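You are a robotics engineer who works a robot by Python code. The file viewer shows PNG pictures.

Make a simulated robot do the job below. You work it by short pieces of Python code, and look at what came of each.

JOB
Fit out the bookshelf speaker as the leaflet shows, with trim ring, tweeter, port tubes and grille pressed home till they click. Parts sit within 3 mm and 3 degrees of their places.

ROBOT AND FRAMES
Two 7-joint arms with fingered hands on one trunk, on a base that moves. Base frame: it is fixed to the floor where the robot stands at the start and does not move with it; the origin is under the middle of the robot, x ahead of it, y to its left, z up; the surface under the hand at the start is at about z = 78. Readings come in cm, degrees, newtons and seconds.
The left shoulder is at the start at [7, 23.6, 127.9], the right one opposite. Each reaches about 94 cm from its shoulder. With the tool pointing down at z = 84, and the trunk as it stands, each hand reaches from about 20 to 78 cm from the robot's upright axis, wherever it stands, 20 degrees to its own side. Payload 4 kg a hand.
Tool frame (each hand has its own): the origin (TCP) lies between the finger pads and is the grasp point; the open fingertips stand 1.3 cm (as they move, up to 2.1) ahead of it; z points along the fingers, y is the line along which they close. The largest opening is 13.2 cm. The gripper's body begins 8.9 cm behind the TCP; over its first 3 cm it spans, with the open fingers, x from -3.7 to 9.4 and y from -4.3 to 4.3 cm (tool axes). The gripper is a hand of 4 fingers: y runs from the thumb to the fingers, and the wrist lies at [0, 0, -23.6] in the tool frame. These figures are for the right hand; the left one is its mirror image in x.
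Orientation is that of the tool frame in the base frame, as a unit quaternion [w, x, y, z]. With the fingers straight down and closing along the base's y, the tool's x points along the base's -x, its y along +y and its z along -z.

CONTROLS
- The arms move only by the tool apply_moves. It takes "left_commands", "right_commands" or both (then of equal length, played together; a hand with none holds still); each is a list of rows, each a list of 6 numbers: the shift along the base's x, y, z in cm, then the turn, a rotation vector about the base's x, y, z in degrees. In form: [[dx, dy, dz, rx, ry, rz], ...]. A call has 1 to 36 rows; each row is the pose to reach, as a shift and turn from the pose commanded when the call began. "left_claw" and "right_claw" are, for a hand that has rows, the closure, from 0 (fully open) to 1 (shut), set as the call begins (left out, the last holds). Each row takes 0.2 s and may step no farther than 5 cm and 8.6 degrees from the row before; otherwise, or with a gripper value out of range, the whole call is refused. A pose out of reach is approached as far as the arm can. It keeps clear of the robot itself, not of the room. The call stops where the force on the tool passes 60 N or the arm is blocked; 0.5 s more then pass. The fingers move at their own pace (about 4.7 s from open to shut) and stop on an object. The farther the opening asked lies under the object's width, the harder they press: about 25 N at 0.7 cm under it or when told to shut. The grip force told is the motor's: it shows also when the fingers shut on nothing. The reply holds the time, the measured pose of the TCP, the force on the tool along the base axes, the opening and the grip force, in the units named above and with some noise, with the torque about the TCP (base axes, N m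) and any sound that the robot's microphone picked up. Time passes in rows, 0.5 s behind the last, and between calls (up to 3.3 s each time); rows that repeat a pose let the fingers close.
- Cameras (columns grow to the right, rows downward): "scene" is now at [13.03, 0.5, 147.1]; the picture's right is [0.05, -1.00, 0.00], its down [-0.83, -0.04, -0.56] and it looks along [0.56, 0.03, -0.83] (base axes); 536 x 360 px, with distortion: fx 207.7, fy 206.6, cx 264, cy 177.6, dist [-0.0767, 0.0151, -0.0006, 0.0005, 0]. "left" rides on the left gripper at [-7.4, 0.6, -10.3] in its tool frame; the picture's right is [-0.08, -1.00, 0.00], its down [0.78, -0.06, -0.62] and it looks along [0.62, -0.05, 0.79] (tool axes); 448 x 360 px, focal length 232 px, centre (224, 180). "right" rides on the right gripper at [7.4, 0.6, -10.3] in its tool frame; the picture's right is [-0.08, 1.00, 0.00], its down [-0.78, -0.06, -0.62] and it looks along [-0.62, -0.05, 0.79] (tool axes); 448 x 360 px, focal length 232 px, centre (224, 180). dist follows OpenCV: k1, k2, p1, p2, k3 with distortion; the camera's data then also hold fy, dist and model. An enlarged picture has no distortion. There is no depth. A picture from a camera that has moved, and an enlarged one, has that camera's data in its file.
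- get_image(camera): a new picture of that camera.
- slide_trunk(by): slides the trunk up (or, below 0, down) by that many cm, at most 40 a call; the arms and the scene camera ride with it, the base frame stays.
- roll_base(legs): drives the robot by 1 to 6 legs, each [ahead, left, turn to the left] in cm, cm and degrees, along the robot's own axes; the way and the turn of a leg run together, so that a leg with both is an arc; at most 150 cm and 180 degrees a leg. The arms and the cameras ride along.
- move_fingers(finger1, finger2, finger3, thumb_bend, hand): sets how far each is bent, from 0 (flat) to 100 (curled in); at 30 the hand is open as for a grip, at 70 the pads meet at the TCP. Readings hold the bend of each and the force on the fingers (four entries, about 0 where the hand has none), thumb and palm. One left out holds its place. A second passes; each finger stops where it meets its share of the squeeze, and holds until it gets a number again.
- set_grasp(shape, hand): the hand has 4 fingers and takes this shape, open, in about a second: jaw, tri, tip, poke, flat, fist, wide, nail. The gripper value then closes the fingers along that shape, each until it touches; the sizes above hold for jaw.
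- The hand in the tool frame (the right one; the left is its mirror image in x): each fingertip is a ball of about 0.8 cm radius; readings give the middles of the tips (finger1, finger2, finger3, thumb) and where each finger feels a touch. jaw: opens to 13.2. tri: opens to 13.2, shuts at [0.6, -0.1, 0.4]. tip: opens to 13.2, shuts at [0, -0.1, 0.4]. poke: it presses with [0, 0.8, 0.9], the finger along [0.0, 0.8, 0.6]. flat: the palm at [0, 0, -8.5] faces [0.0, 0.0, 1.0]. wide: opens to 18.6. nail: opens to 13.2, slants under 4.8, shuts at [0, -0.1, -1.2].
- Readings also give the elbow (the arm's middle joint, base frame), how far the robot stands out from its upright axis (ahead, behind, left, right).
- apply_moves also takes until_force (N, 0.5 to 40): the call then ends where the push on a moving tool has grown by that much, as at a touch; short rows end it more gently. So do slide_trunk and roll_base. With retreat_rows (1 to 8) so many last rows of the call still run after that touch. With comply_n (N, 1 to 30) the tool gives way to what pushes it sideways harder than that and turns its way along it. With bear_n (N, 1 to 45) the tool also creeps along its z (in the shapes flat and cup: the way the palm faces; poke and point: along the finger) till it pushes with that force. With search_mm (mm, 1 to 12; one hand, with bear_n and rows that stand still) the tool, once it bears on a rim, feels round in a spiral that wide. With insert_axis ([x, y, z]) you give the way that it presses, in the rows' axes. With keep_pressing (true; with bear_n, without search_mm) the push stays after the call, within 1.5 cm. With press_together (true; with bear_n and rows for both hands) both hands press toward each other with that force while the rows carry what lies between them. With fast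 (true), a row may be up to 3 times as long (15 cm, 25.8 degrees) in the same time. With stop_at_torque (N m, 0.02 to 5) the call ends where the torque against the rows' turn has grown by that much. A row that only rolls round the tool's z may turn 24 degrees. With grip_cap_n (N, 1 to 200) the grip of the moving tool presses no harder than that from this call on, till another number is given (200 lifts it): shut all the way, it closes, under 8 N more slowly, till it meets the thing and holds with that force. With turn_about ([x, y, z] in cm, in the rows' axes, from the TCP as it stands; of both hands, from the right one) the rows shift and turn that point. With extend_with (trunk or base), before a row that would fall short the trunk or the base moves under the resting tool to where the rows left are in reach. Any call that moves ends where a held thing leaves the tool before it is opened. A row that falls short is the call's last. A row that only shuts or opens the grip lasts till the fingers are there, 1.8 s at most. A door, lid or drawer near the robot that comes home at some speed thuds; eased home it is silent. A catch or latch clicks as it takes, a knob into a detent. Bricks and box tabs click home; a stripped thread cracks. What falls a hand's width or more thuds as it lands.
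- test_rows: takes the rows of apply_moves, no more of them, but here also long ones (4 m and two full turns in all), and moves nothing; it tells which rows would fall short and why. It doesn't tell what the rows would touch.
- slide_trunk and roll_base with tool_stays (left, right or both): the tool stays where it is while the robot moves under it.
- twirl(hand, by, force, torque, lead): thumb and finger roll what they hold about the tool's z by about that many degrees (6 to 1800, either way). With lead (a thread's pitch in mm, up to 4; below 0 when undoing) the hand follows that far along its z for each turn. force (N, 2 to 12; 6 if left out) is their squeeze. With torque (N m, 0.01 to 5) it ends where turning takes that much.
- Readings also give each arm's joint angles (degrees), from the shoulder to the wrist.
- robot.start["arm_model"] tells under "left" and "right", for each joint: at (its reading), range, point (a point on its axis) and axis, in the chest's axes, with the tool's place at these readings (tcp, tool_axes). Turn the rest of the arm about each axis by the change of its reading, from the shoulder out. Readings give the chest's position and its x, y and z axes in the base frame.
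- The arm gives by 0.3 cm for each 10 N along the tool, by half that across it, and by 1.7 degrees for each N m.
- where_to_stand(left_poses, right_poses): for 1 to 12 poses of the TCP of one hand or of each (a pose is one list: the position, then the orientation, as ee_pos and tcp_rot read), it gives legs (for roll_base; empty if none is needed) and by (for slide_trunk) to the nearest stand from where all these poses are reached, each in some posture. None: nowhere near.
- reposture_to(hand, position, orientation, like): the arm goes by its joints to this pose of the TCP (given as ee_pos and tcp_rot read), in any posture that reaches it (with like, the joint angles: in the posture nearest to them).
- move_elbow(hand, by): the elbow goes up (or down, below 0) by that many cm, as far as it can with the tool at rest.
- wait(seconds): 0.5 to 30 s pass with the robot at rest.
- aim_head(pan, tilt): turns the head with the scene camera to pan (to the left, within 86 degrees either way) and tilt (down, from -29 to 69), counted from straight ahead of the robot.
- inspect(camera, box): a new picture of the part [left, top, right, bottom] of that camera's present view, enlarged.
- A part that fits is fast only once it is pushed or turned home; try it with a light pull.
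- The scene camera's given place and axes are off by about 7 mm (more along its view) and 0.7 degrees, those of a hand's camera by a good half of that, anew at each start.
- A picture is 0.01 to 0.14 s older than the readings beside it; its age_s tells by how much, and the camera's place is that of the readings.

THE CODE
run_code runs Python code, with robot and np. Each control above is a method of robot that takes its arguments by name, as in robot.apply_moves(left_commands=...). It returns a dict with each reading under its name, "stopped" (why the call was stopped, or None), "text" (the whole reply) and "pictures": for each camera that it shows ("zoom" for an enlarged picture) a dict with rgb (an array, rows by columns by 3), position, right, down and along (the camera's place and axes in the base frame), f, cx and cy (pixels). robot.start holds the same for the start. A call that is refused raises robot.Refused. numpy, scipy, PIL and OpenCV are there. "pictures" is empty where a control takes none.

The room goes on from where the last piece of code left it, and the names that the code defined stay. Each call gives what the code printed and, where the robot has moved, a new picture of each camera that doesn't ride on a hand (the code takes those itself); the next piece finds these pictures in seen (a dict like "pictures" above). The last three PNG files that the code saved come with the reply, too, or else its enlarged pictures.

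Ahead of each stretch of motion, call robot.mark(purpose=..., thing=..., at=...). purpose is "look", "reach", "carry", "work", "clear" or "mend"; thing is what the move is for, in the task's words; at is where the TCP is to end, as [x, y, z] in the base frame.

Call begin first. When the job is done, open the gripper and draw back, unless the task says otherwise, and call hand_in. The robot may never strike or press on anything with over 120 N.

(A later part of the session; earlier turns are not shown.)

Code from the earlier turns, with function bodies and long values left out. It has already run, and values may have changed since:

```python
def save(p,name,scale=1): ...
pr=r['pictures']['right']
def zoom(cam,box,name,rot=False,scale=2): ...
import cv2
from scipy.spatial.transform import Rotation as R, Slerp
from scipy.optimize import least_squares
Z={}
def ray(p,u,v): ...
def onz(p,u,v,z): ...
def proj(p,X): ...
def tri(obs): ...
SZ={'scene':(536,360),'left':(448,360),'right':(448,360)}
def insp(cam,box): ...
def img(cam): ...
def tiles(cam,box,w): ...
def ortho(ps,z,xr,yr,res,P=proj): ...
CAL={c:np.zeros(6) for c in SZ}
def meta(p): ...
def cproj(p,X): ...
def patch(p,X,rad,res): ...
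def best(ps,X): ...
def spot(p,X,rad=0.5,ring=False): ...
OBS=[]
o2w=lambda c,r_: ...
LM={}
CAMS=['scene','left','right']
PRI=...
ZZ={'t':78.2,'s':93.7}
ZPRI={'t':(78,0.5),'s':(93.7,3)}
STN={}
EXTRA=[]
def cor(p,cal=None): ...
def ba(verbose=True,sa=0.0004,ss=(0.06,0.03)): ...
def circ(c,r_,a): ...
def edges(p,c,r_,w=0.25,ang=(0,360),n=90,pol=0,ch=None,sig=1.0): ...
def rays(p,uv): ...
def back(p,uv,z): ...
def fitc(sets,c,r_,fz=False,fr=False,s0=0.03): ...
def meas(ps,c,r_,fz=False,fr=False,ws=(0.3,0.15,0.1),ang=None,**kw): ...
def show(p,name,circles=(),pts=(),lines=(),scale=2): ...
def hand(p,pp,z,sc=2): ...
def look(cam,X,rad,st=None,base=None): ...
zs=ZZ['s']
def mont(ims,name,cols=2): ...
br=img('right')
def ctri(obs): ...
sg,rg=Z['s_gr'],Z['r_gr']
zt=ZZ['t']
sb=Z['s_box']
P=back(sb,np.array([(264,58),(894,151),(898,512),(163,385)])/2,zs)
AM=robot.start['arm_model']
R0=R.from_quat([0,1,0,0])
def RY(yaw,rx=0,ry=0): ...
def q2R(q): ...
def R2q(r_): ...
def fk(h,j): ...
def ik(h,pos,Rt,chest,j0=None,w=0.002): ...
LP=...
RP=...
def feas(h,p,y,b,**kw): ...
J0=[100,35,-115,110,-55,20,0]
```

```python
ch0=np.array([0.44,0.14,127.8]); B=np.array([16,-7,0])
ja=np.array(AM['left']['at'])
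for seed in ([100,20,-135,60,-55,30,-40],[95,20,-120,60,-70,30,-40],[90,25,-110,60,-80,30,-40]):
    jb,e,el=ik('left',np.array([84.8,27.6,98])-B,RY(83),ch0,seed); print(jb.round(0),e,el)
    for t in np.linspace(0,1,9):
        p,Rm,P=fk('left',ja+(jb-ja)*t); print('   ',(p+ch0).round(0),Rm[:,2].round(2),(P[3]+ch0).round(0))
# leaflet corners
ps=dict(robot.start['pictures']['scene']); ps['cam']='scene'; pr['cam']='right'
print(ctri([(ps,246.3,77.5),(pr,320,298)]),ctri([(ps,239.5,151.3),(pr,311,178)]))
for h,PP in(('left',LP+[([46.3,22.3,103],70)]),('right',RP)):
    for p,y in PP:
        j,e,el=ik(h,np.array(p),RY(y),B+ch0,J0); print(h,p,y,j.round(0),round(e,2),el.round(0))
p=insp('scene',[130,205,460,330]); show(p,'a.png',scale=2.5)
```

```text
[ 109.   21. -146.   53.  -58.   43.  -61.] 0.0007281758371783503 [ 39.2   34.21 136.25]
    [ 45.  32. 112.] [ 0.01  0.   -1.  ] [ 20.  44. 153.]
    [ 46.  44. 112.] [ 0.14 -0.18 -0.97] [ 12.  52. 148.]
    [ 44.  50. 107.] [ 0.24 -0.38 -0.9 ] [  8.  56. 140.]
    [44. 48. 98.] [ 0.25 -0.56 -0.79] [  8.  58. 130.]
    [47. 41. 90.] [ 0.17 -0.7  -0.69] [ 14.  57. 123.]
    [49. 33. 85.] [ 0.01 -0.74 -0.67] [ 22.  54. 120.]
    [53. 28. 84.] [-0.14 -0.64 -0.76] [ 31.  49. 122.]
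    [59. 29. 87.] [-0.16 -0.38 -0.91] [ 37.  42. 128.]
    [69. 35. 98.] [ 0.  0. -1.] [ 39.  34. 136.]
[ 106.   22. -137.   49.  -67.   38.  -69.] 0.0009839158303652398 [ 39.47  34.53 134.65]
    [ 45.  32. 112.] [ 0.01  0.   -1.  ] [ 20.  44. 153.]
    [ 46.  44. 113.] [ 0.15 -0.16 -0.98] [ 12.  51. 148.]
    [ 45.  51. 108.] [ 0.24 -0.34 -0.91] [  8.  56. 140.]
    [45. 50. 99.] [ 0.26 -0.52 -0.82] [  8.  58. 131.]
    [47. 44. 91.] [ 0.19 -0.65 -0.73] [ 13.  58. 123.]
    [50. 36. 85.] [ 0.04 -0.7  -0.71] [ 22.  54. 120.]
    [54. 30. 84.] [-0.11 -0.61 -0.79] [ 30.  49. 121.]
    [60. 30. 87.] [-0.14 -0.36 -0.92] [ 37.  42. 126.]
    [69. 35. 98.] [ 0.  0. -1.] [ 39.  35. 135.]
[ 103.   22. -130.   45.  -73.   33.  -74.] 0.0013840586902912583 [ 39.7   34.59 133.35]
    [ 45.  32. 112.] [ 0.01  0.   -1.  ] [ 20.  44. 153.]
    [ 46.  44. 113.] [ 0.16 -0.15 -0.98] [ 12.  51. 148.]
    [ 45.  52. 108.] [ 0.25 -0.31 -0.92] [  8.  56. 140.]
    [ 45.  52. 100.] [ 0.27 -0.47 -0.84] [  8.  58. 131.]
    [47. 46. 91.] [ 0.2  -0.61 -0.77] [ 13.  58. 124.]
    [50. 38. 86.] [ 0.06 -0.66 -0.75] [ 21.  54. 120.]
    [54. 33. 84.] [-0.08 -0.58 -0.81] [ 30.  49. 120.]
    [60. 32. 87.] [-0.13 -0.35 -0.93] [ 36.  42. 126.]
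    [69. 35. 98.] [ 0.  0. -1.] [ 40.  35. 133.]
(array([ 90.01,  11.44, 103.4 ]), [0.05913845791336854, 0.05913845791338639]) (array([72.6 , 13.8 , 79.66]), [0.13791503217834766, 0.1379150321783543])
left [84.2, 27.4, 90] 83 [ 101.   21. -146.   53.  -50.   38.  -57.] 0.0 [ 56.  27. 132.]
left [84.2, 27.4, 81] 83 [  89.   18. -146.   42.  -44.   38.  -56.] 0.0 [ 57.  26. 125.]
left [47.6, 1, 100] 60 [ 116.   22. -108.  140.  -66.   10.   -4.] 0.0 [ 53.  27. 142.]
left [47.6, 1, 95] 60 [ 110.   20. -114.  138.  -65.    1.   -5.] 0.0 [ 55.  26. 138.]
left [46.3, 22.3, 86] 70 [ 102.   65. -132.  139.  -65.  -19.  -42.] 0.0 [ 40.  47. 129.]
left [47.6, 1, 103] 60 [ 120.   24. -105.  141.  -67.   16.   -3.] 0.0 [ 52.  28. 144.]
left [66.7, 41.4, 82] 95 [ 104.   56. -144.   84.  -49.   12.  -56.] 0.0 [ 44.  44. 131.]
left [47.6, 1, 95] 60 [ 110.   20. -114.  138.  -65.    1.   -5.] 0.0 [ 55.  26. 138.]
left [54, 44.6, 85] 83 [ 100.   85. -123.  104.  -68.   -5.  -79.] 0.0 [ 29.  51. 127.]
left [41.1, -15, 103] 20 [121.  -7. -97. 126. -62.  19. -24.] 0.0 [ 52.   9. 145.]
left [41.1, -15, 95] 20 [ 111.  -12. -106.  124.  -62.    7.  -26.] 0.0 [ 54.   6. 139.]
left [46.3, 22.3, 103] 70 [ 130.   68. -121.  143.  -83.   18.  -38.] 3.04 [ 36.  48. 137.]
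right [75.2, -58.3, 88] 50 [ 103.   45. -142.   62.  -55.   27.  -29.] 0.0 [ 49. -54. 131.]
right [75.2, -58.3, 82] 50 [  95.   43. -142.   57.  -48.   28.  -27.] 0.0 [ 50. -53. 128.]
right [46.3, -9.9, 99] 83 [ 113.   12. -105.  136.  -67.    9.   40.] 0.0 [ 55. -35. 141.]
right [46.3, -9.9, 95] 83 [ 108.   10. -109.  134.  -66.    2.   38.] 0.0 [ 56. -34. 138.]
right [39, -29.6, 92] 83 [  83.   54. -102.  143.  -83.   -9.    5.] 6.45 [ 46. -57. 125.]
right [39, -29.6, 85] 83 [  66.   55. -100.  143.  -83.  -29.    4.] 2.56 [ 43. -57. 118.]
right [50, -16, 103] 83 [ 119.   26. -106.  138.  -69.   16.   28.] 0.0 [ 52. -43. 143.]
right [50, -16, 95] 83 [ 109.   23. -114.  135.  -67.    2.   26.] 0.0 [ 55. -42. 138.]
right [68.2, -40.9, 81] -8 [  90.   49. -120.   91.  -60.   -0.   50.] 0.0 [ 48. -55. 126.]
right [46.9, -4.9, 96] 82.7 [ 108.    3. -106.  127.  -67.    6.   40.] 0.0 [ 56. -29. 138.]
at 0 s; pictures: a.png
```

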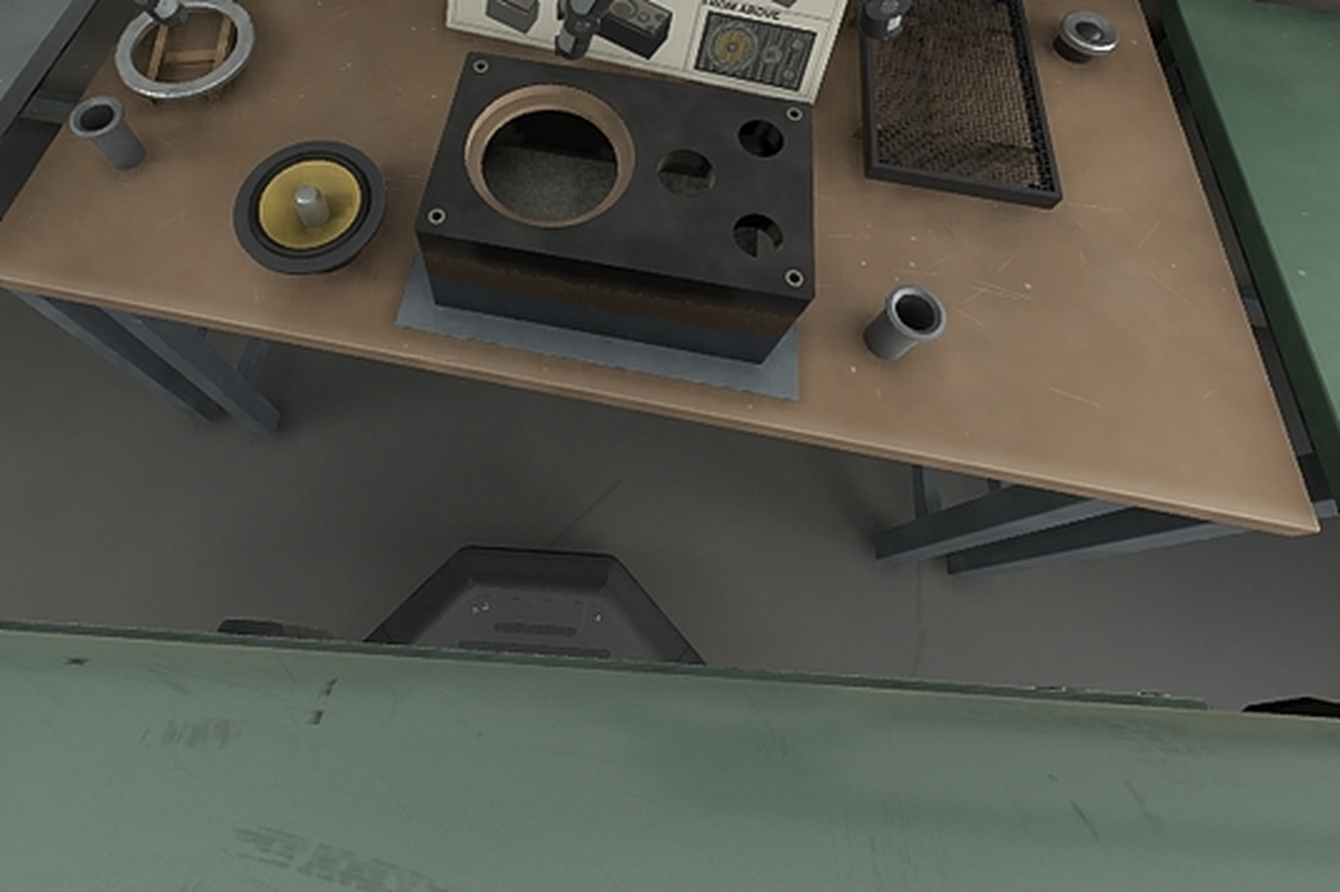

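```python
from scipy.interpolate import BSpline
S=dict(robot.start); LOG=[]
def upd(r,h=None,full=False):
    S.update({k:v for k,v in r.items() if k!='pictures'}); LOG.append({k:v for k,v in r.items() if k!='pictures'})
    known=set(robot.start)
    print('t',r.get('time'),'stopped:',r['stopped'],{k:v for k,v in r.items() if k not in known})
    if full: print(r['text'])
    for hh in ([h] if isinstance(h,str) else (h or [])):
        Rt=q2R(S[hh+'_tcp_rot']); e=(Rt*R0.inv()).as_euler('zxy',degrees=True)
        print(' ',hh,'pos',S[hh+'_ee_pos'],'yaw,rx,ry',e.round(2),'F',S[hh+'_ft_force'],'T',S[hh+'_wrist_torque'],'w',S[hh+'_gripper_width'],'g',S[hh+'_grip_force'])
        print('    bend',S[hh+'_bend'],'ff',S[hh+'_finger forces'],'tips',S[hh+'_fingertips'],'j',np.round(S[hh+'_joint angles']))
    return r
def pose(h): return np.array(S[h+'_ee_pos'],float),q2R(S[h+'_tcp_rot'])
def path(h,wps,Rg=None,rspan=(0,1),rc=6):
    p0,Ra=pose(h); P=[p0]+[np.array(w,float) for w in wps]; pts=[P[0]]
    for i in range(1,len(P)-1):
        a,b,c=P[i-1],P[i],P[i+1]; la,lc=np.linalg.norm(a-b),np.linalg.norm(c-b)
        A=b+(a-b)/la*min(rc,la*(0.7 if i==1 else 0.5)); C=b+(c-b)/lc*min(rc,lc*(0.7 if i==len(P)-2 else 0.5))
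        for t in np.linspace(0,1,12): pts.append((1-t)**2*A+2*t*(1-t)*b+t*t*C)
    pts.append(P[-1]); pts=np.array(pts); s_=np.r_[0,np.cumsum(np.linalg.norm(np.diff(pts,axis=0),axis=1)+1e-9)]
    rv=np.zeros(3) if Rg is None else np.degrees((Rg*Ra.inv()).as_rotvec())
    def f(u):
        k=np.clip((u-rspan[0])/(rspan[1]-rspan[0]),0,1)
        return np.r_[[np.interp(u*s_[-1],s_,pts[:,i])-p0[i] for i in range(3)],rv*k]
    return f,s_[-1],np.linalg.norm(rv)/(rspan[1]-rspan[0])
def ease(n,a=0.25):
    t=np.linspace(0,1,401); v=np.minimum(1,np.minimum(t,1-t)/a); v=np.sin(v*np.pi/2)**1.5+0.02; c=np.cumsum(v); c=(c-c[0])/(c[-1]-c[0])
    return np.interp(np.arange(1,n+1)/n,t,c)
def plan(spec,v=4.0,w=7.5,nmin=3):
    fs={h:path(h,*a) for h,a in spec.items()}
    n=max(nmin,max(int(np.ceil(1.3*max(L/v,A/w))) for f,L,A in fs.values())); n=min(n,36)
    return {h+'_commands':[[round(float(x),3) for x in f(u)] for u in ease(n)] for h,(f,L,A) in fs.items()}
def go(spec,v=4.0,w=7.5,nmin=3,test=True,hold=0,**kw):
    c=plan(spec,v,w,nmin)
    for k in c: c[k]=c[k]+[c[k][-1]]*hold
    if test:
        t=robot.test_rows(**c)['text']
        if 'would fall short' in t and 'extend_with' not in kw: print(t); raise RuntimeError('falls short')
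    return upd(robot.apply_moves(**c,**kw),list(spec))
robot.mark(purpose='reach',thing='gasket',at=[84.8,27.6,80.5])
B=np.array([19,-7,0]); tgt=np.array([82,27.6,107])-B
jb,e,el=ik('left',tgt,RY(83),ch0,[120,30,-130,70,-60,40,-55]); print(jb,e,el)
r=upd(robot.reposture_to(hand='left',position=[float(x) for x in tgt],orientation=[float(x) for x in R2q(RY(83))],like=[float(x) for x in jb]),'left',True)
```

```text
[ 123.91   30.26 -140.37   72.72  -68.5    36.78  -60.56] 0.00010185051271857563 [ 34.1   39.34 143.26]
t 6.8 stopped: None {}
time: 6.8
left_ee_pos: [62.99, 34.66, 106.99]
left_tcp_rot: [0.001, -0.662, 0.749, -0.001]
left_ft_force: [0.2, 0.1, 0.1]
left_wrist_torque: [-0.01, 0.02, -0.03]
left_gripper_width: 13.18
left_grip_force: 0.1
left_shape: jaw
left_bend: [30.0, 30.0, 30.0, 30.0]
left_finger forces: [0.1, 0.1, 0.0, 0.0, 0.0, 0.0]
left_fingertips: [[-2.31, 7.41, 0.51], [-0.04, 7.47, 0.56], [2.24, 7.37, 0.47], [-0.01, -7.6, 0.39]]
left_joint angles: [124.1, 31.7, -138.2, 73.7, -70.3, 35.1, -61.1]
left_elbow: [33.69, 39.96, 143.35]
right_ee_pos: [40.45, -7.35, 118.76]
right_tcp_rot: [0.0, 0.0, 1.0, -0.001]
right_ft_force: [-0.2, -0.2, -0.8]
right_wrist_torque: [0.02, -0.01, 0.0]
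right_gripper_width: 13.18
right_grip_force: 0.1
right_shape: jaw
right_bend: [30.0, 30.0, 30.0, 30.0]
right_finger forces: [0.1, 0.0, 0.0, 0.0, 0.0, 0.1]
right_fingertips: [[2.34, 7.4, 0.54], [0.08, 7.42, 0.47], [-2.27, 7.41, 0.53], [-0.03, -7.58, 0.39]]
right_joint angles: [131.1, 25.6, -95.4, 117.6, -83.7, 38.5, 92.5]
right_elbow: [31.49, -35.53, 149.1]
trunk travel left (down, up): [-75.8, 18.2]
robot x, y, heading: [-0.26, -0.46, -0.0]
stands out: [71.8, 28.8, 48.4, 41.9]
chest position: [0.42, 0.18, 127.83]
chest axes: [[1.0, 0.0, -0.0036], [0.0, 1.0, -0.0009], [0.0036, 0.0009, 1.0]]
head pan, tilt: [2.9, 55.6]
  left pos [62.99, 34.66, 106.99] yaw,rx,ry [82.94 -0.01 -0.16] F [0.2, 0.1, 0.1] T [-0.01, 0.02, -0.03] w 13.18 g 0.1
    bend [30.0, 30.0, 30.0, 30.0] ff [0.1, 0.1, 0.0, 0.0, 0.0, 0.0] tips [[-2.31, 7.41, 0.51], [-0.04, 7.47, 0.56], [2.24, 7.37, 0.47], [-0.01, -7.6, 0.39]] j [ 124.   32. -138.   74.  -70.   35.  -61.]
at 7 s; pictures: scene
```

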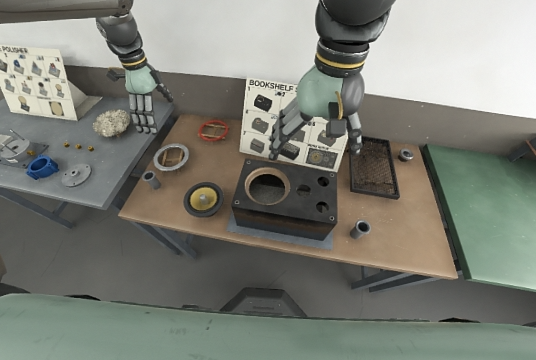

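```python
EP={0:np.zeros(3)}; CUR={'ep':0,'n':0,'sock':['NL','NR','FL','FR']}; STEP={}
def lm3(n): return np.r_[LM[n],ZZ['t'] if n[0]=='t' else ZZ['s']]
def cor(p,cal=None):
    c=CAL[p['cam']]+STN.get(p.get('st'),0); M=np.stack([p['right'],p['down'],p['along']],1)
    U,_,Vt=np.linalg.svd(M); M=U@Vt
    M2=M@R.from_rotvec(np.radians(c[:3])).as_matrix(); q=dict(p); o=np.array(p['position'])+M@c[3:6]
    e=EP[STEP.get(p.get('st'),0 if p.get('st') else CUR['ep'])]; Rz=R.from_euler('z',e[2],degrees=True).as_matrix()
    q['position']=Rz@(o-[50,0,0])+[50+e[0],e[1],0]; q['right'],q['down'],q['along']=(Rz@M2).T
    return q
def station(cam):
    CUR['n']+=1; st=f"{cam}{CUR['n']}"; STEP[st]=CUR['ep']; b=img(cam); b['st']=st; b['S']=dict(S); return b
def survey(b,rad=0.5,w=100,verbose=True,maxn=14):
    cam,st=b['cam'],b['st']; W,H=SZ[cam]; h=w*H/W; todo={}
    q=cor(b)
    for n in LM:
        if n[0]!='t' and n not in CUR['sock']: continue
        X=lm3(n); uv=cproj(b,X)[0]; d=X-q['position']
        if d@q['along']>0.4*np.linalg.norm(d) and 6<uv[0]<W-6 and 6<uv[1]<H-6 and -d[2]/np.linalg.norm(d)>0.3:
            if n[0]=='t':   # hidden by the cabinet?
                P=X-d*np.linspace(0,min(1,(ZZ['s']-X[2])/-d[2]),30)[:,None]; L=(P[:,:2]-[46.9,-4.9])@R.from_euler('z',-7.27,degrees=True).as_matrix()[:2,:2]
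                if ((abs(L[:,0])<9.3)&(abs(L[:,1])<15.3)).any(): continue
            todo[n]=uv
    found=[]
    while todo and maxn:
        maxn-=1
        U=np.array(list(todo.values())); wt=np.array([1 if n[0]=='t' else 5 for n in todo])
        cnt=[wt[(abs(U-u)<[w*0.4,h*0.4]).all(1)].sum() for u in U]; u=U[np.argmax(cnt)]
        x=np.clip(u[0]-w/2,0,W-w); y=np.clip(u[1]-h/2,0,H-h); p=insp(cam,[x,y,x+w,y+h]); p['st']=st
        for n in [n for n in todo if (abs(todo[n]-u)<[w*0.4,h*0.4]).all()]:
            del todo[n]; X=lm3(n); uv,sc,Y=spot(p,X,rad,n[0]!='t')
            if uv is None: continue
            if n[0]=='t':
                wv=patch(cor(p),Y,0.6,0.05)[0]; rim=np.r_[wv[0],wv[-1],wv[:,0],wv[:,-1]]
                if sc<3 or np.percentile(rim[:,0]/(rim[:,2]+1),5)<1.2: continue
            elif sc<25: continue
            found.append((n,meta(p),uv,st,(Y-X)[:2],sc))
    if found:
        med=np.median([f[4] for f in found],0); keep=[f for f in found if np.linalg.norm(f[4]-med)<0.3]
        OBS.extend([f[:4] for f in keep])
        if verbose: print(st,len(keep),'of',len(found),'median offset',med,[(f[0],f[4].round(2).tolist()) for f in keep if f[0][0]!='t'])
def ba(verbose=True,sa=0.0003,ss=(0.05,0.025)):
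    obs=list(OBS); names=sorted({o[0] for o in obs}); sts=sorted({o[3] for o in obs})
    Ms=[];Os=[];Ds=[]
    for n,p,uv,st in obs:
        M=np.stack([p['right'],p['down'],p['along']],1); U,_,Vt=np.linalg.svd(M); Ms.append(U@Vt); Os.append(p['position'])
        d=ray(p,*uv)[1]; d=np.linalg.solve(M,d); Ds.append(d/np.linalg.norm(d))
    Ms,Os,Ds=map(np.array,(Ms,Os,Ds)); ci=np.array([CAMS.index(o[1]['cam']) for o in obs]); si=np.array([sts.index(o[3]) for o in obs]); li=np.array([names.index(o[0]) for o in obs]); ei=np.array([STEP.get(o[3],0) for o in obs])
    ist=np.array([n[0]=='t' for n in names]); ns=len(sts); ne=len(EP); a0=20+3*ne; a1=a0+6*ns
    x0=np.concatenate([np.concatenate([CAL[c] for c in CAMS]),[ZZ['t'],ZZ['s']],np.concatenate([EP[e] for e in range(ne)]),np.concatenate([STN.get(s,np.zeros(6)) for s in sts]),np.concatenate([LM[n] for n in names])])
    sp=np.array([[ss[0]]*3+[ss[1]]*3 for s_ in sts]); ep_s=np.ones((ne,3)); ep_s[CUR['ep']]=1e-3
    def f(x,parts=False):
        cal=x[:18].reshape(3,6); ep=x[20:a0].reshape(ne,3); st=x[a0:a1].reshape(ns,6); lm=x[a1:].reshape(-1,2)
        X=np.c_[lm,np.where(ist,x[18],x[19])][li]; c=cal[ci]+st[si]; e=ep[ei]; th=np.radians(e[:,2])
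        dx=X[:,0]-50-e[:,0]; dy=X[:,1]-e[:,1]; X=np.c_[50+np.cos(th)*dx+np.sin(th)*dy,-np.sin(th)*dx+np.cos(th)*dy,X[:,2]]
        v=np.einsum('nij,ni->nj',Ms,X-Os)-c[:,3:]; rv=-np.radians(c[:,:3]); v=v+np.cross(rv,v)+0.5*np.cross(rv,np.cross(rv,v)); dist=np.linalg.norm(v,axis=1,keepdims=True); v/=dist
        e=(v-Ds)/np.hypot(sa*0.7,0.01/dist); en=np.linalg.norm(e,axis=1,keepdims=True)
        if parts: return en[:,0]
        e=e*np.sqrt(9*np.log1p(en**2/9))/(en+1e-12)
        r_=[e.ravel(),(cal/np.array([PRI[c] for c in CAMS])).ravel(),[(x[18]-ZPRI['t'][0])/ZPRI['t'][1],(x[19]-ZPRI['s'][0])/ZPRI['s'][1]],(st/sp).ravel(),(ep/ep_s).ravel()]
        for g in EXTRA: r_.append(np.ravel(g(dict(zip(CAMS,cal)))))
        return np.concatenate(r_)
    sol=least_squares(f,x0,method='lm',xtol=1e-6,ftol=1e-6); x=sol.x; cov=np.linalg.pinv(sol.jac.T@sol.jac); sd=np.sqrt(np.diag(cov))
    for i,c in enumerate(CAMS): CAL[c]=x[6*i:6*i+6]
    ZZ['t'],ZZ['s']=x[18:20]
    for e in range(ne): EP[e]=x[20+3*e:23+3*e]
    for i,s_ in enumerate(sts): STN[s_]=x[a0+6*i:a0+6+6*i]
    for i,n in enumerate(names): LM[n]=x[a1+2*i:a1+2+2*i]
    en=f(x,True)
    if verbose:
        for i,c in enumerate(CAMS): print(c,CAL[c],'+-',sd[6*i:6*i+6])
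        print('z',x[18:20],sd[18:20],'n',len(obs),'median res',np.median(en).round(2),'outliers',[(o[0],o[3],int(e)) for o,e in zip(obs,en) if e>5],'EP',EP)
        print([(n,LM[n].round(2).tolist()) for n in CUR['sock']],sd[a1+2*names.index(CUR['sock'][0]):][:2])
    OBS[:]=[o for o,e in zip(obs,en) if e<8]
    return en
bl=station('left'); survey(bl,0.7); bs=station('scene'); survey(bs); en=ba()
def L(b,X,rad): return look(b['cam'],X,rad,b['st'],b)
Z['l1_gask']=L(bl,[84.8,27.6,80],8); Z['l1_trim']=L(bl,[67.2,38,81],8); Z['l1_hole']=L(bl,[47.6,1,93.6],8); Z['s1_trim']=L(bs,[67.2,41.8,81],9); Z['l1_woof']=L(bl,[46.3,22.3,83],8)
show(bl,'a.png',pts=[lm3(n) for n in LM])
mont([show(Z[k],None) for k in('l1_gask','l1_trim','l1_hole','l1_woof')],'b.png')
```

```text
left1 16 of 16 median offset [0.56 0.06] [('FL', [0.56, 0.1]), ('NR', [0.67, 0.1]), ('FR', [0.62, 0.08])]
scene2 38 of 38 median offset [-0.02  0.02] [('FL', [-0.02, 0.02]), ('NR', [-0.01, 0.01]), ('NL', [0.0, 0.0]), ('FR', [-0.01, 0.01])]
scene [ 0.28  0.19 -0.56  0.02 -0.47  0.81] +- [0.06 0.11 0.14 0.19 0.16 0.27]
left [ 0.26 -0.32 -0.06 -0.19 -0.35 -0.05] +- [0.06 0.12 0.13 0.07 0.13 0.16]
right [-0.11  0.27  0.19 -0.2  -0.09 -0.8 ] +- [0.07 0.11 0.13 0.19 0.16 0.21]
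z [78.05 93.48] [0.24 0.21] n 120 median res 0.25 outliers [] EP {0: array([ 0.,  0., -0.])}
[('NL', [41.32, 9.41]), ('NR', [37.89, -17.43]), ('FL', [56.23, 7.49]), ('FR', [52.8, -19.34])] [0.11 0.13]
at 7 s; pictures: a.png, b.png
```

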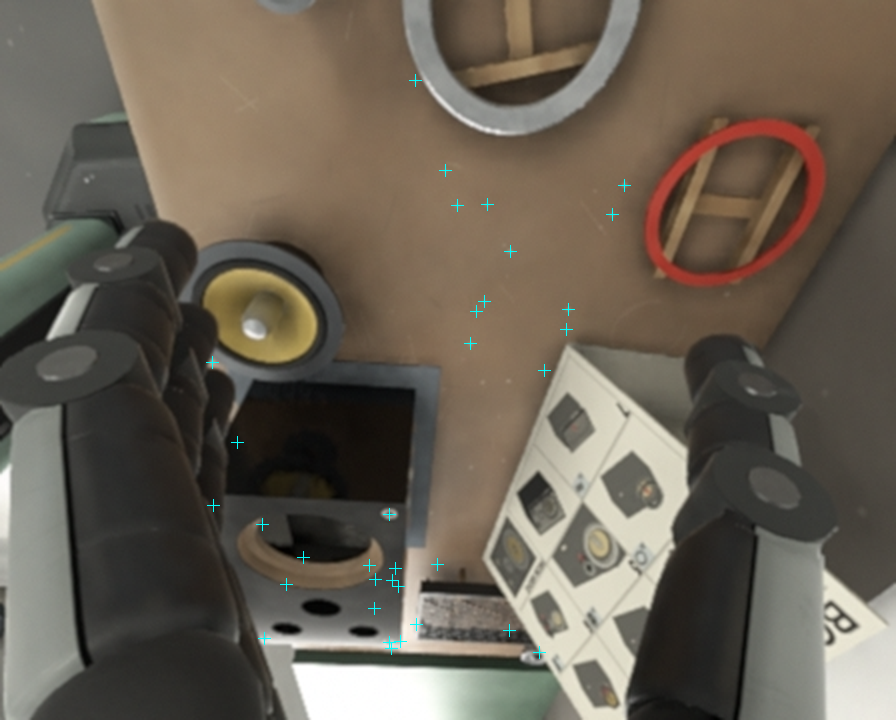

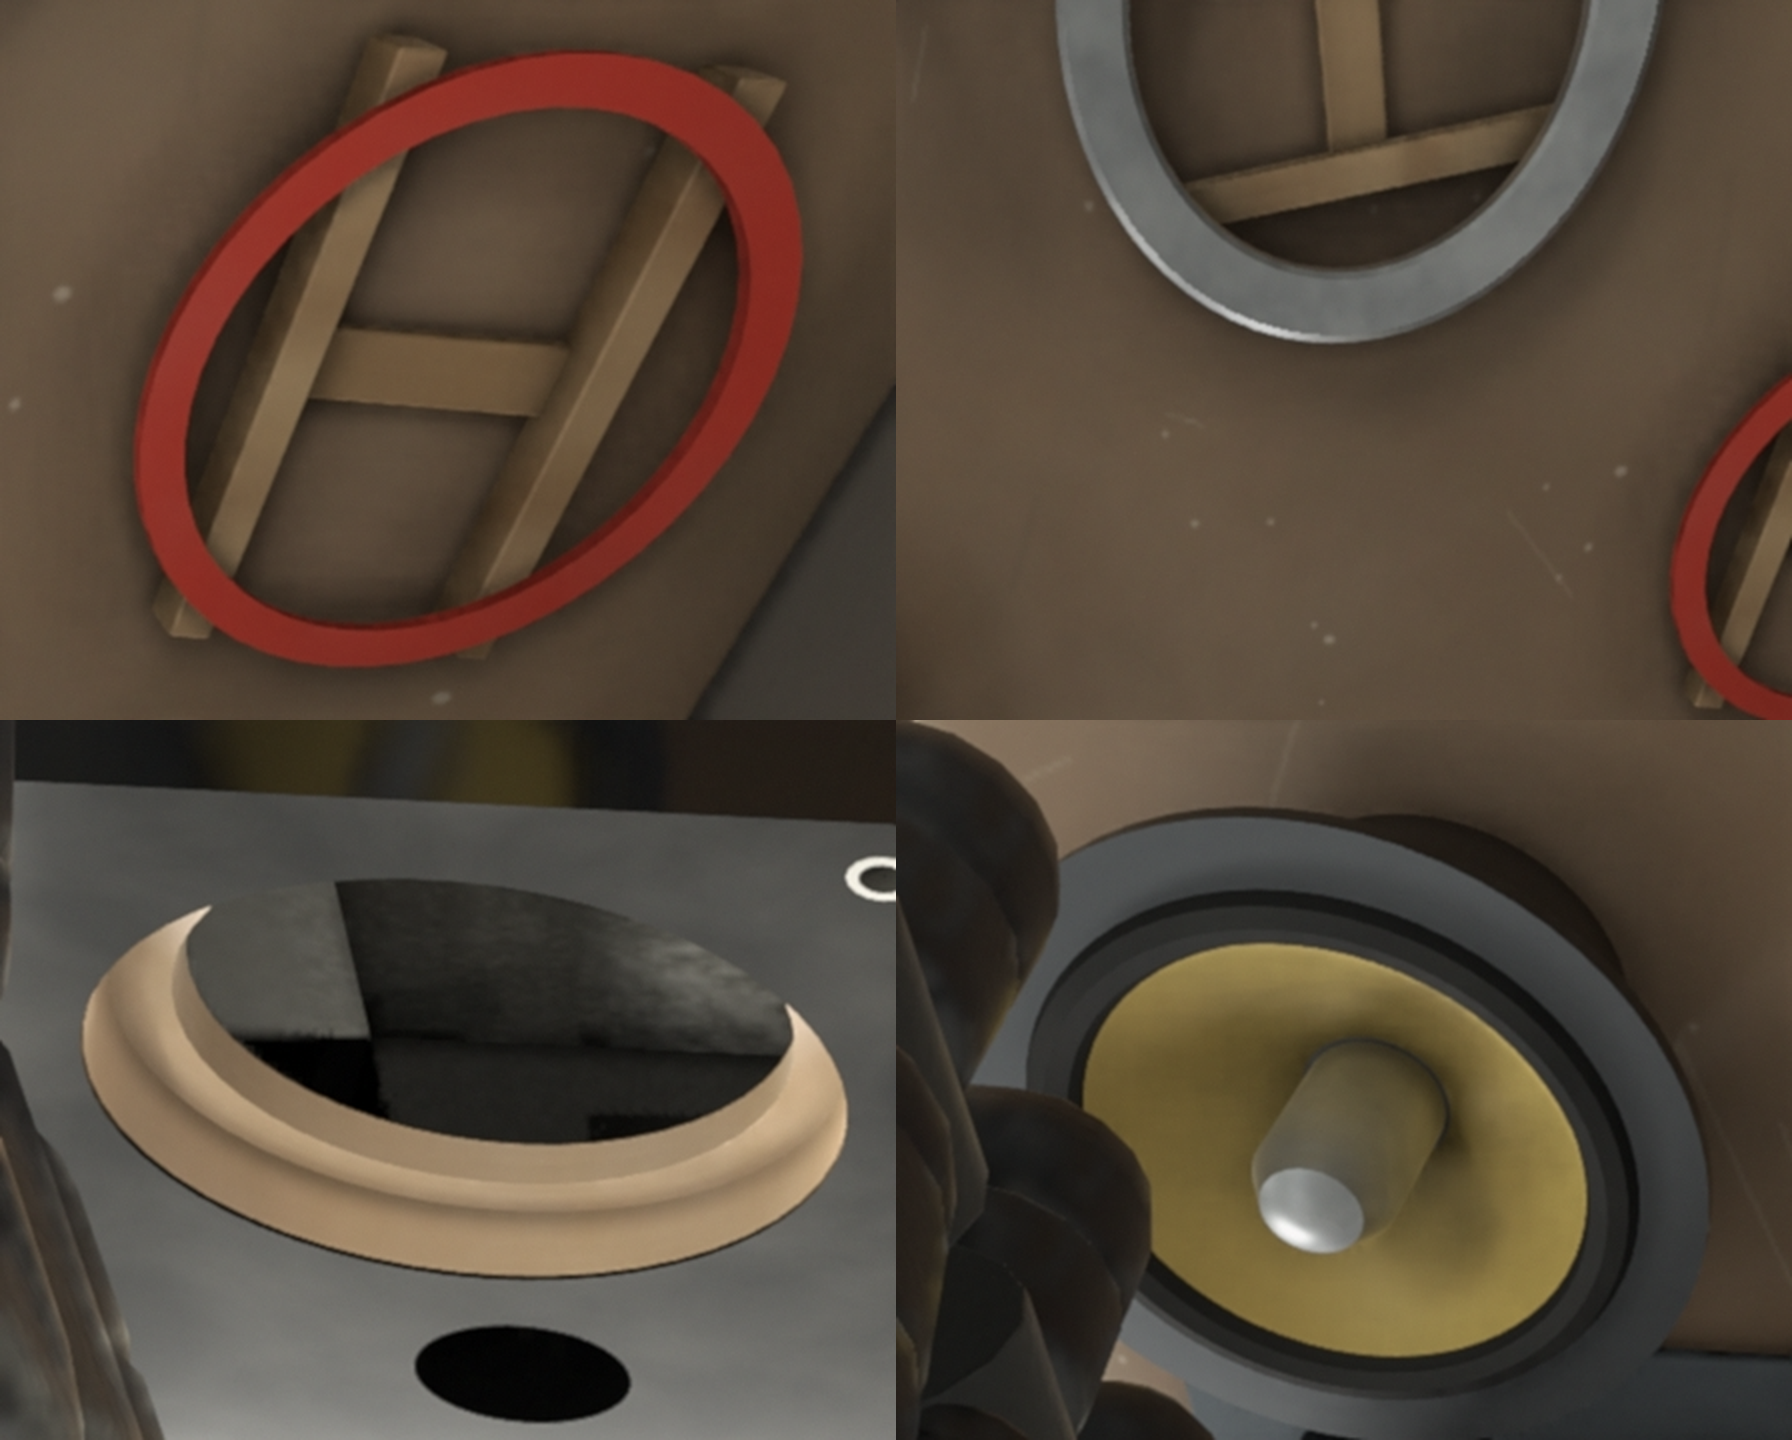

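```python
robot.mark(purpose='reach',thing='gasket',at=[85,27.6,80.5])
r=upd(robot.roll_base(legs=[[19,-7,0]]),['left','right']); print(S['robot x, y, heading'],S['chest position'])
r=upd(robot.set_grasp(shape='wide',hand='left'),'left')
CUR['ep']=1; EP[1]=np.zeros(3)
bl=station('left'); survey(bl,0.9); bs=station('scene'); survey(bs,0.9); br=station('right'); survey(br,0.9); en=ba()
show(bl,'a.png',pts=[lm3(n) for n in LM]); show(br,'b.png',pts=[lm3(n) for n in LM])
```

```text
t 9.2 stopped: None {}
  left pos [81.8, 27.71, 106.92] yaw,rx,ry [83.03  0.    0.  ] F [-0.7, 1.0, 0.8] T [0.0, 0.01, 0.0] w 13.18 g 0.0
    bend [30.0, 30.0, 30.0, 30.0] ff [0.0, 0.0, 0.0, 0.1, 0.0, 0.0] tips [[-2.31, 7.41, 0.51], [-0.04, 7.47, 0.56], [2.24, 7.37, 0.47], [-0.01, -7.6, 0.39]] j [ 124.   32. -138.   74.  -70.   35.  -61.]
  right pos [59.27, -14.38, 118.71] yaw,rx,ry [-0.   -0.11  0.11] F [0.5, 0.0, -0.5] T [0.01, 0.0, -0.01] w 13.18 g 0.0
    bend [30.0, 30.0, 30.0, 30.0] ff [0.0, 0.0, 0.1, 0.0, 0.0, 0.1] tips [[2.34, 7.4, 0.54], [0.08, 7.42, 0.47], [-2.27, 7.41, 0.53], [-0.03, -7.58, 0.39]] j [131.  26. -95. 118. -84.  38.  92.]
[18.79, -6.82, 0.3] [19.27, -6.97, 127.78]
t 10.1 stopped: None {}
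  left pos [81.81, 27.69, 107.06] yaw,rx,ry [83.03  0.    0.  ] F [-0.5, 0.4, -0.1] T [0.01, -0.03, -0.03] w 18.48 g 0.0
    bend [3.0, 3.0, 3.0, 0.0] ff [0.0, 0.1, 0.0, 0.1, 0.1, 0.0] tips [[-2.34, 10.07, -1.21], [0.01, 10.1, -1.21], [2.24, 10.06, -1.17], [0.05, -10.13, -1.54]] j [ 124.   32. -138.   74.  -70.   35.  -61.]
left3 14 of 14 median offset [-0.13 -0.13] [('FR', [-0.22, -0.31]), ('FL', [-0.19, -0.17])]
scene4 35 of 35 median offset [-0.06 -0.04] [('FL', [-0.06, -0.04]), ('FR', [-0.07, -0.03]), ('NR', [-0.06, -0.03]), ('NL', [-0.05, -0.03])]
right5 12 of 15 median offset [0.14 0.15] [('FR', [0.07, -0.01]), ('FL', [0.09, 0.15])]
scene [ 0.32  0.2  -0.59  0.04 -0.46  0.79] +- [0.04 0.1  0.13 0.18 0.15 0.26]
left [ 0.28 -0.26 -0.03 -0.19 -0.32 -0.07] +- [0.04 0.11 0.13 0.06 0.13 0.16]
right [-0.11  0.23  0.15 -0.23 -0.14 -0.78] +- [0.05 0.11 0.13 0.19 0.16 0.21]
z [78.11 93.53] [0.24 0.21] n 181 median res 0.25 outliers [] EP {0: array([-0.04, -0.05, -0.02]), 1: array([0., 0., 0.])}
[('NL', [41.29, 9.33]), ('NR', [37.86, -17.5]), ('FL', [56.2, 7.42]), ('FR', [52.77, -19.42])] [0.14 0.13]
at 10 s; pictures: scene, a.png, b.png
```

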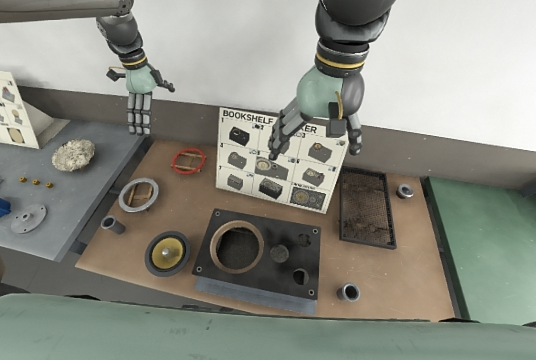

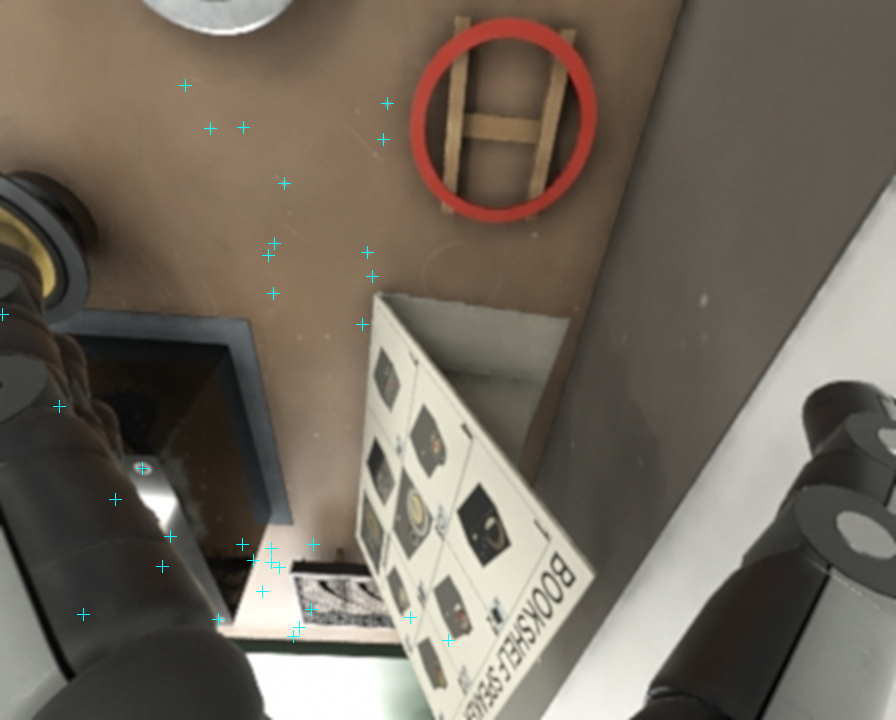

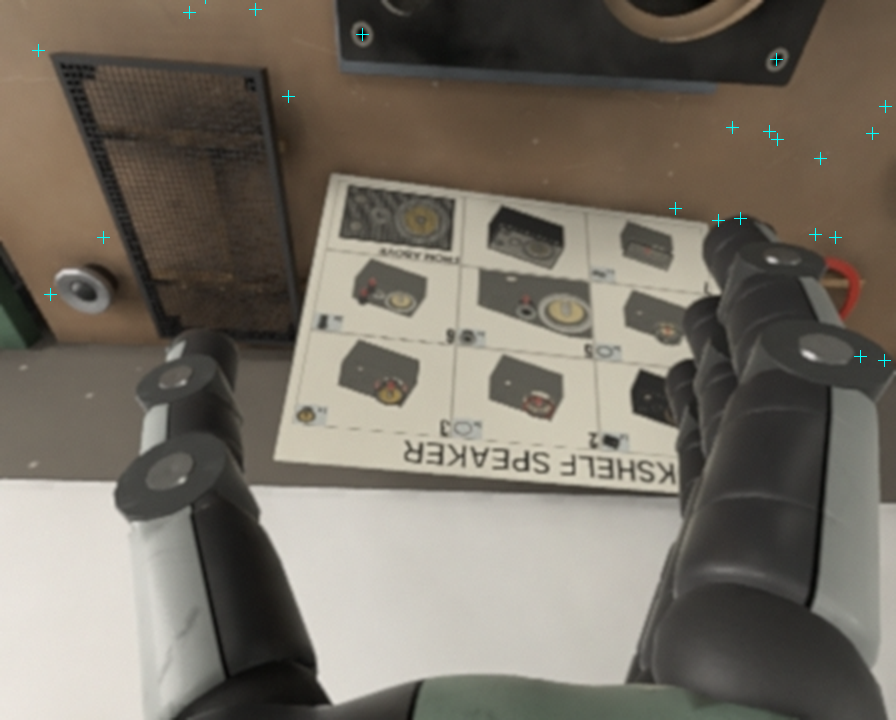

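```python
Z['l3_gask']=L(bl,[85,27.6,80],7.5); Z['s4_gask']=L(bs,[85,27.6,80],7.5); Z['s4_hole']=L(bs,[47.7,1,93.5],7.5)
def faz(p,c): o=cor(p)['position']; return np.degrees(np.arctan2(c[1]-o[1],c[0]-o[0]))
def far(ps,c,h=70): return [(faz(p,c)-h,faz(p,c)+h) for p in ps]
def near(ps,c,h=70): return [(faz(p,c)+180-h,faz(p,c)+180+h) for p in ps]
ps=[Z[k] for k in('l3_gask','s4_gask','l1_gask','s_gask')]; c=[85,27.7,80.0]; red=[1,-1,0]
print('outer top',*meas(ps,c,6.72,ang=far(ps,c),pol=-1,ch=red)); print('inner top',*meas(ps,c,5.75,ang=near(ps,c,45),pol=1,ch=red))
c2=[85,27.7,79.6]
print('outer bot',*meas(ps,c2,6.72,ang=near(ps,c,45),pol=-1,ch=red)); print('inner bot',*meas(ps,c2,5.75,ang=far(ps,c),pol=1,ch=red))
def tool(b,h):
    p0=np.array(b['S'][h+'_ee_pos']); Rt=q2R(b['S'][h+'_tcp_rot']); bb=dict(b); bb['st']=None; q=cor(bb); q=dict(q)
    q['position']=Rt.inv().apply(q['position']-p0)
    for k in('right','down','along'): q[k]=Rt.inv().apply(q[k])
    return q
q=tool(br,'right'); print(q['position'])
def onx(q,u,v,x): o,d=ray(q,u,v); return o+d*(x-o[0])/d[0]
for u,v,x in((175,378,0.9),(170,470,0.95),(782,258,3.2),(826,351,3.25)): print(onx(q,u/2,v/2,x))
q=tool(bl,'left'); print(q['position'])
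for u,v,x in((757,384,-0.9),(775,487,-0.95),(113,262,-3.2),(66,364,-3.25),(897,438,-.9),(868,528,-.95)): print(onx(q,u/2,v/2,x))
print('wall',back(bl,np.array([(683,5),(600,258)])/2,78.1))
I1=show(Z['l3_gask'],None); I2=show(Z['s4_hole'],None); mont([I1,I2],'a.png')
def tipsw(h,s_=None): s_=s_ or S; return np.array(s_[h+'_ee_pos'])+q2R(s_[h+'_tcp_rot']).apply(s_[h+'_fingertips'])
def showtips(p,h,s_=None,scale=2,**kw):
    I=show(p,None,scale=scale,**kw); o=cor(p)['position']
    for T in tipsw(h,s_):
        d=T-o; D=np.linalg.norm(d); d/=D; a=np.cross(d,[0.3,0.5,0.1]); a/=np.linalg.norm(a); b_=np.cross(d,a); rr_=0.8*D/np.sqrt(D*D-0.64)
        for t in np.linspace(0,6.28,40):
            u,v=cproj(p,T+rr_*(a*np.cos(t)+b_*np.sin(t)))[0]*scale-.5; cv2.circle(I,(int(round(u)),int(round(v))),1,(255,255,0),-1)
    return I
pa=L(br,tipsw('right')[0],2); pb=L(br,tipsw('right')[3],2); pc=L(bl,tipsw('left')[3],2); pd=L(bs,tipsw('left')[1],4)
mont([showtips(pa,'right',scale=1.5),showtips(pb,'right',scale=1.5),showtips(pc,'left',scale=1.5),showtips(pd,'left',scale=1.5)],'b.png')
```

```text
outer top [85.34 27.69 79.88] 6.770996041918327 (0.007, 360, 360)
inner top [85.34 27.71 79.86] 5.755626918456653 (0.007, 360, 360)
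outer bot [85.32 27.73 79.46] 6.70839432031246 (0.007, 355, 359)
inner bot [85.3  27.7  79.49] 5.831515062763772 (0.01, 359, 360)
[  7.78   0.49 -11.04]
[ 0.9  -6.78 -2.25]
[ 0.95 -5.46 -5.22]
[ 3.2   6.81 -2.6 ]
[ 3.25  5.75 -5.61]
[ -7.85   0.93 -10.13]
[-0.9  -7.23 -1.39]
[-0.95 -5.84 -4.59]
[-3.2   7.35 -1.62]
[-3.25  6.19 -4.86]
[-0.9  -9.57 -3.01]
[-0.95 -7.1  -5.39]
wall [[97.38 34.58 78.1 ]
 [94.65 16.39 78.1 ]]
at 10 s; pictures: b.png
```

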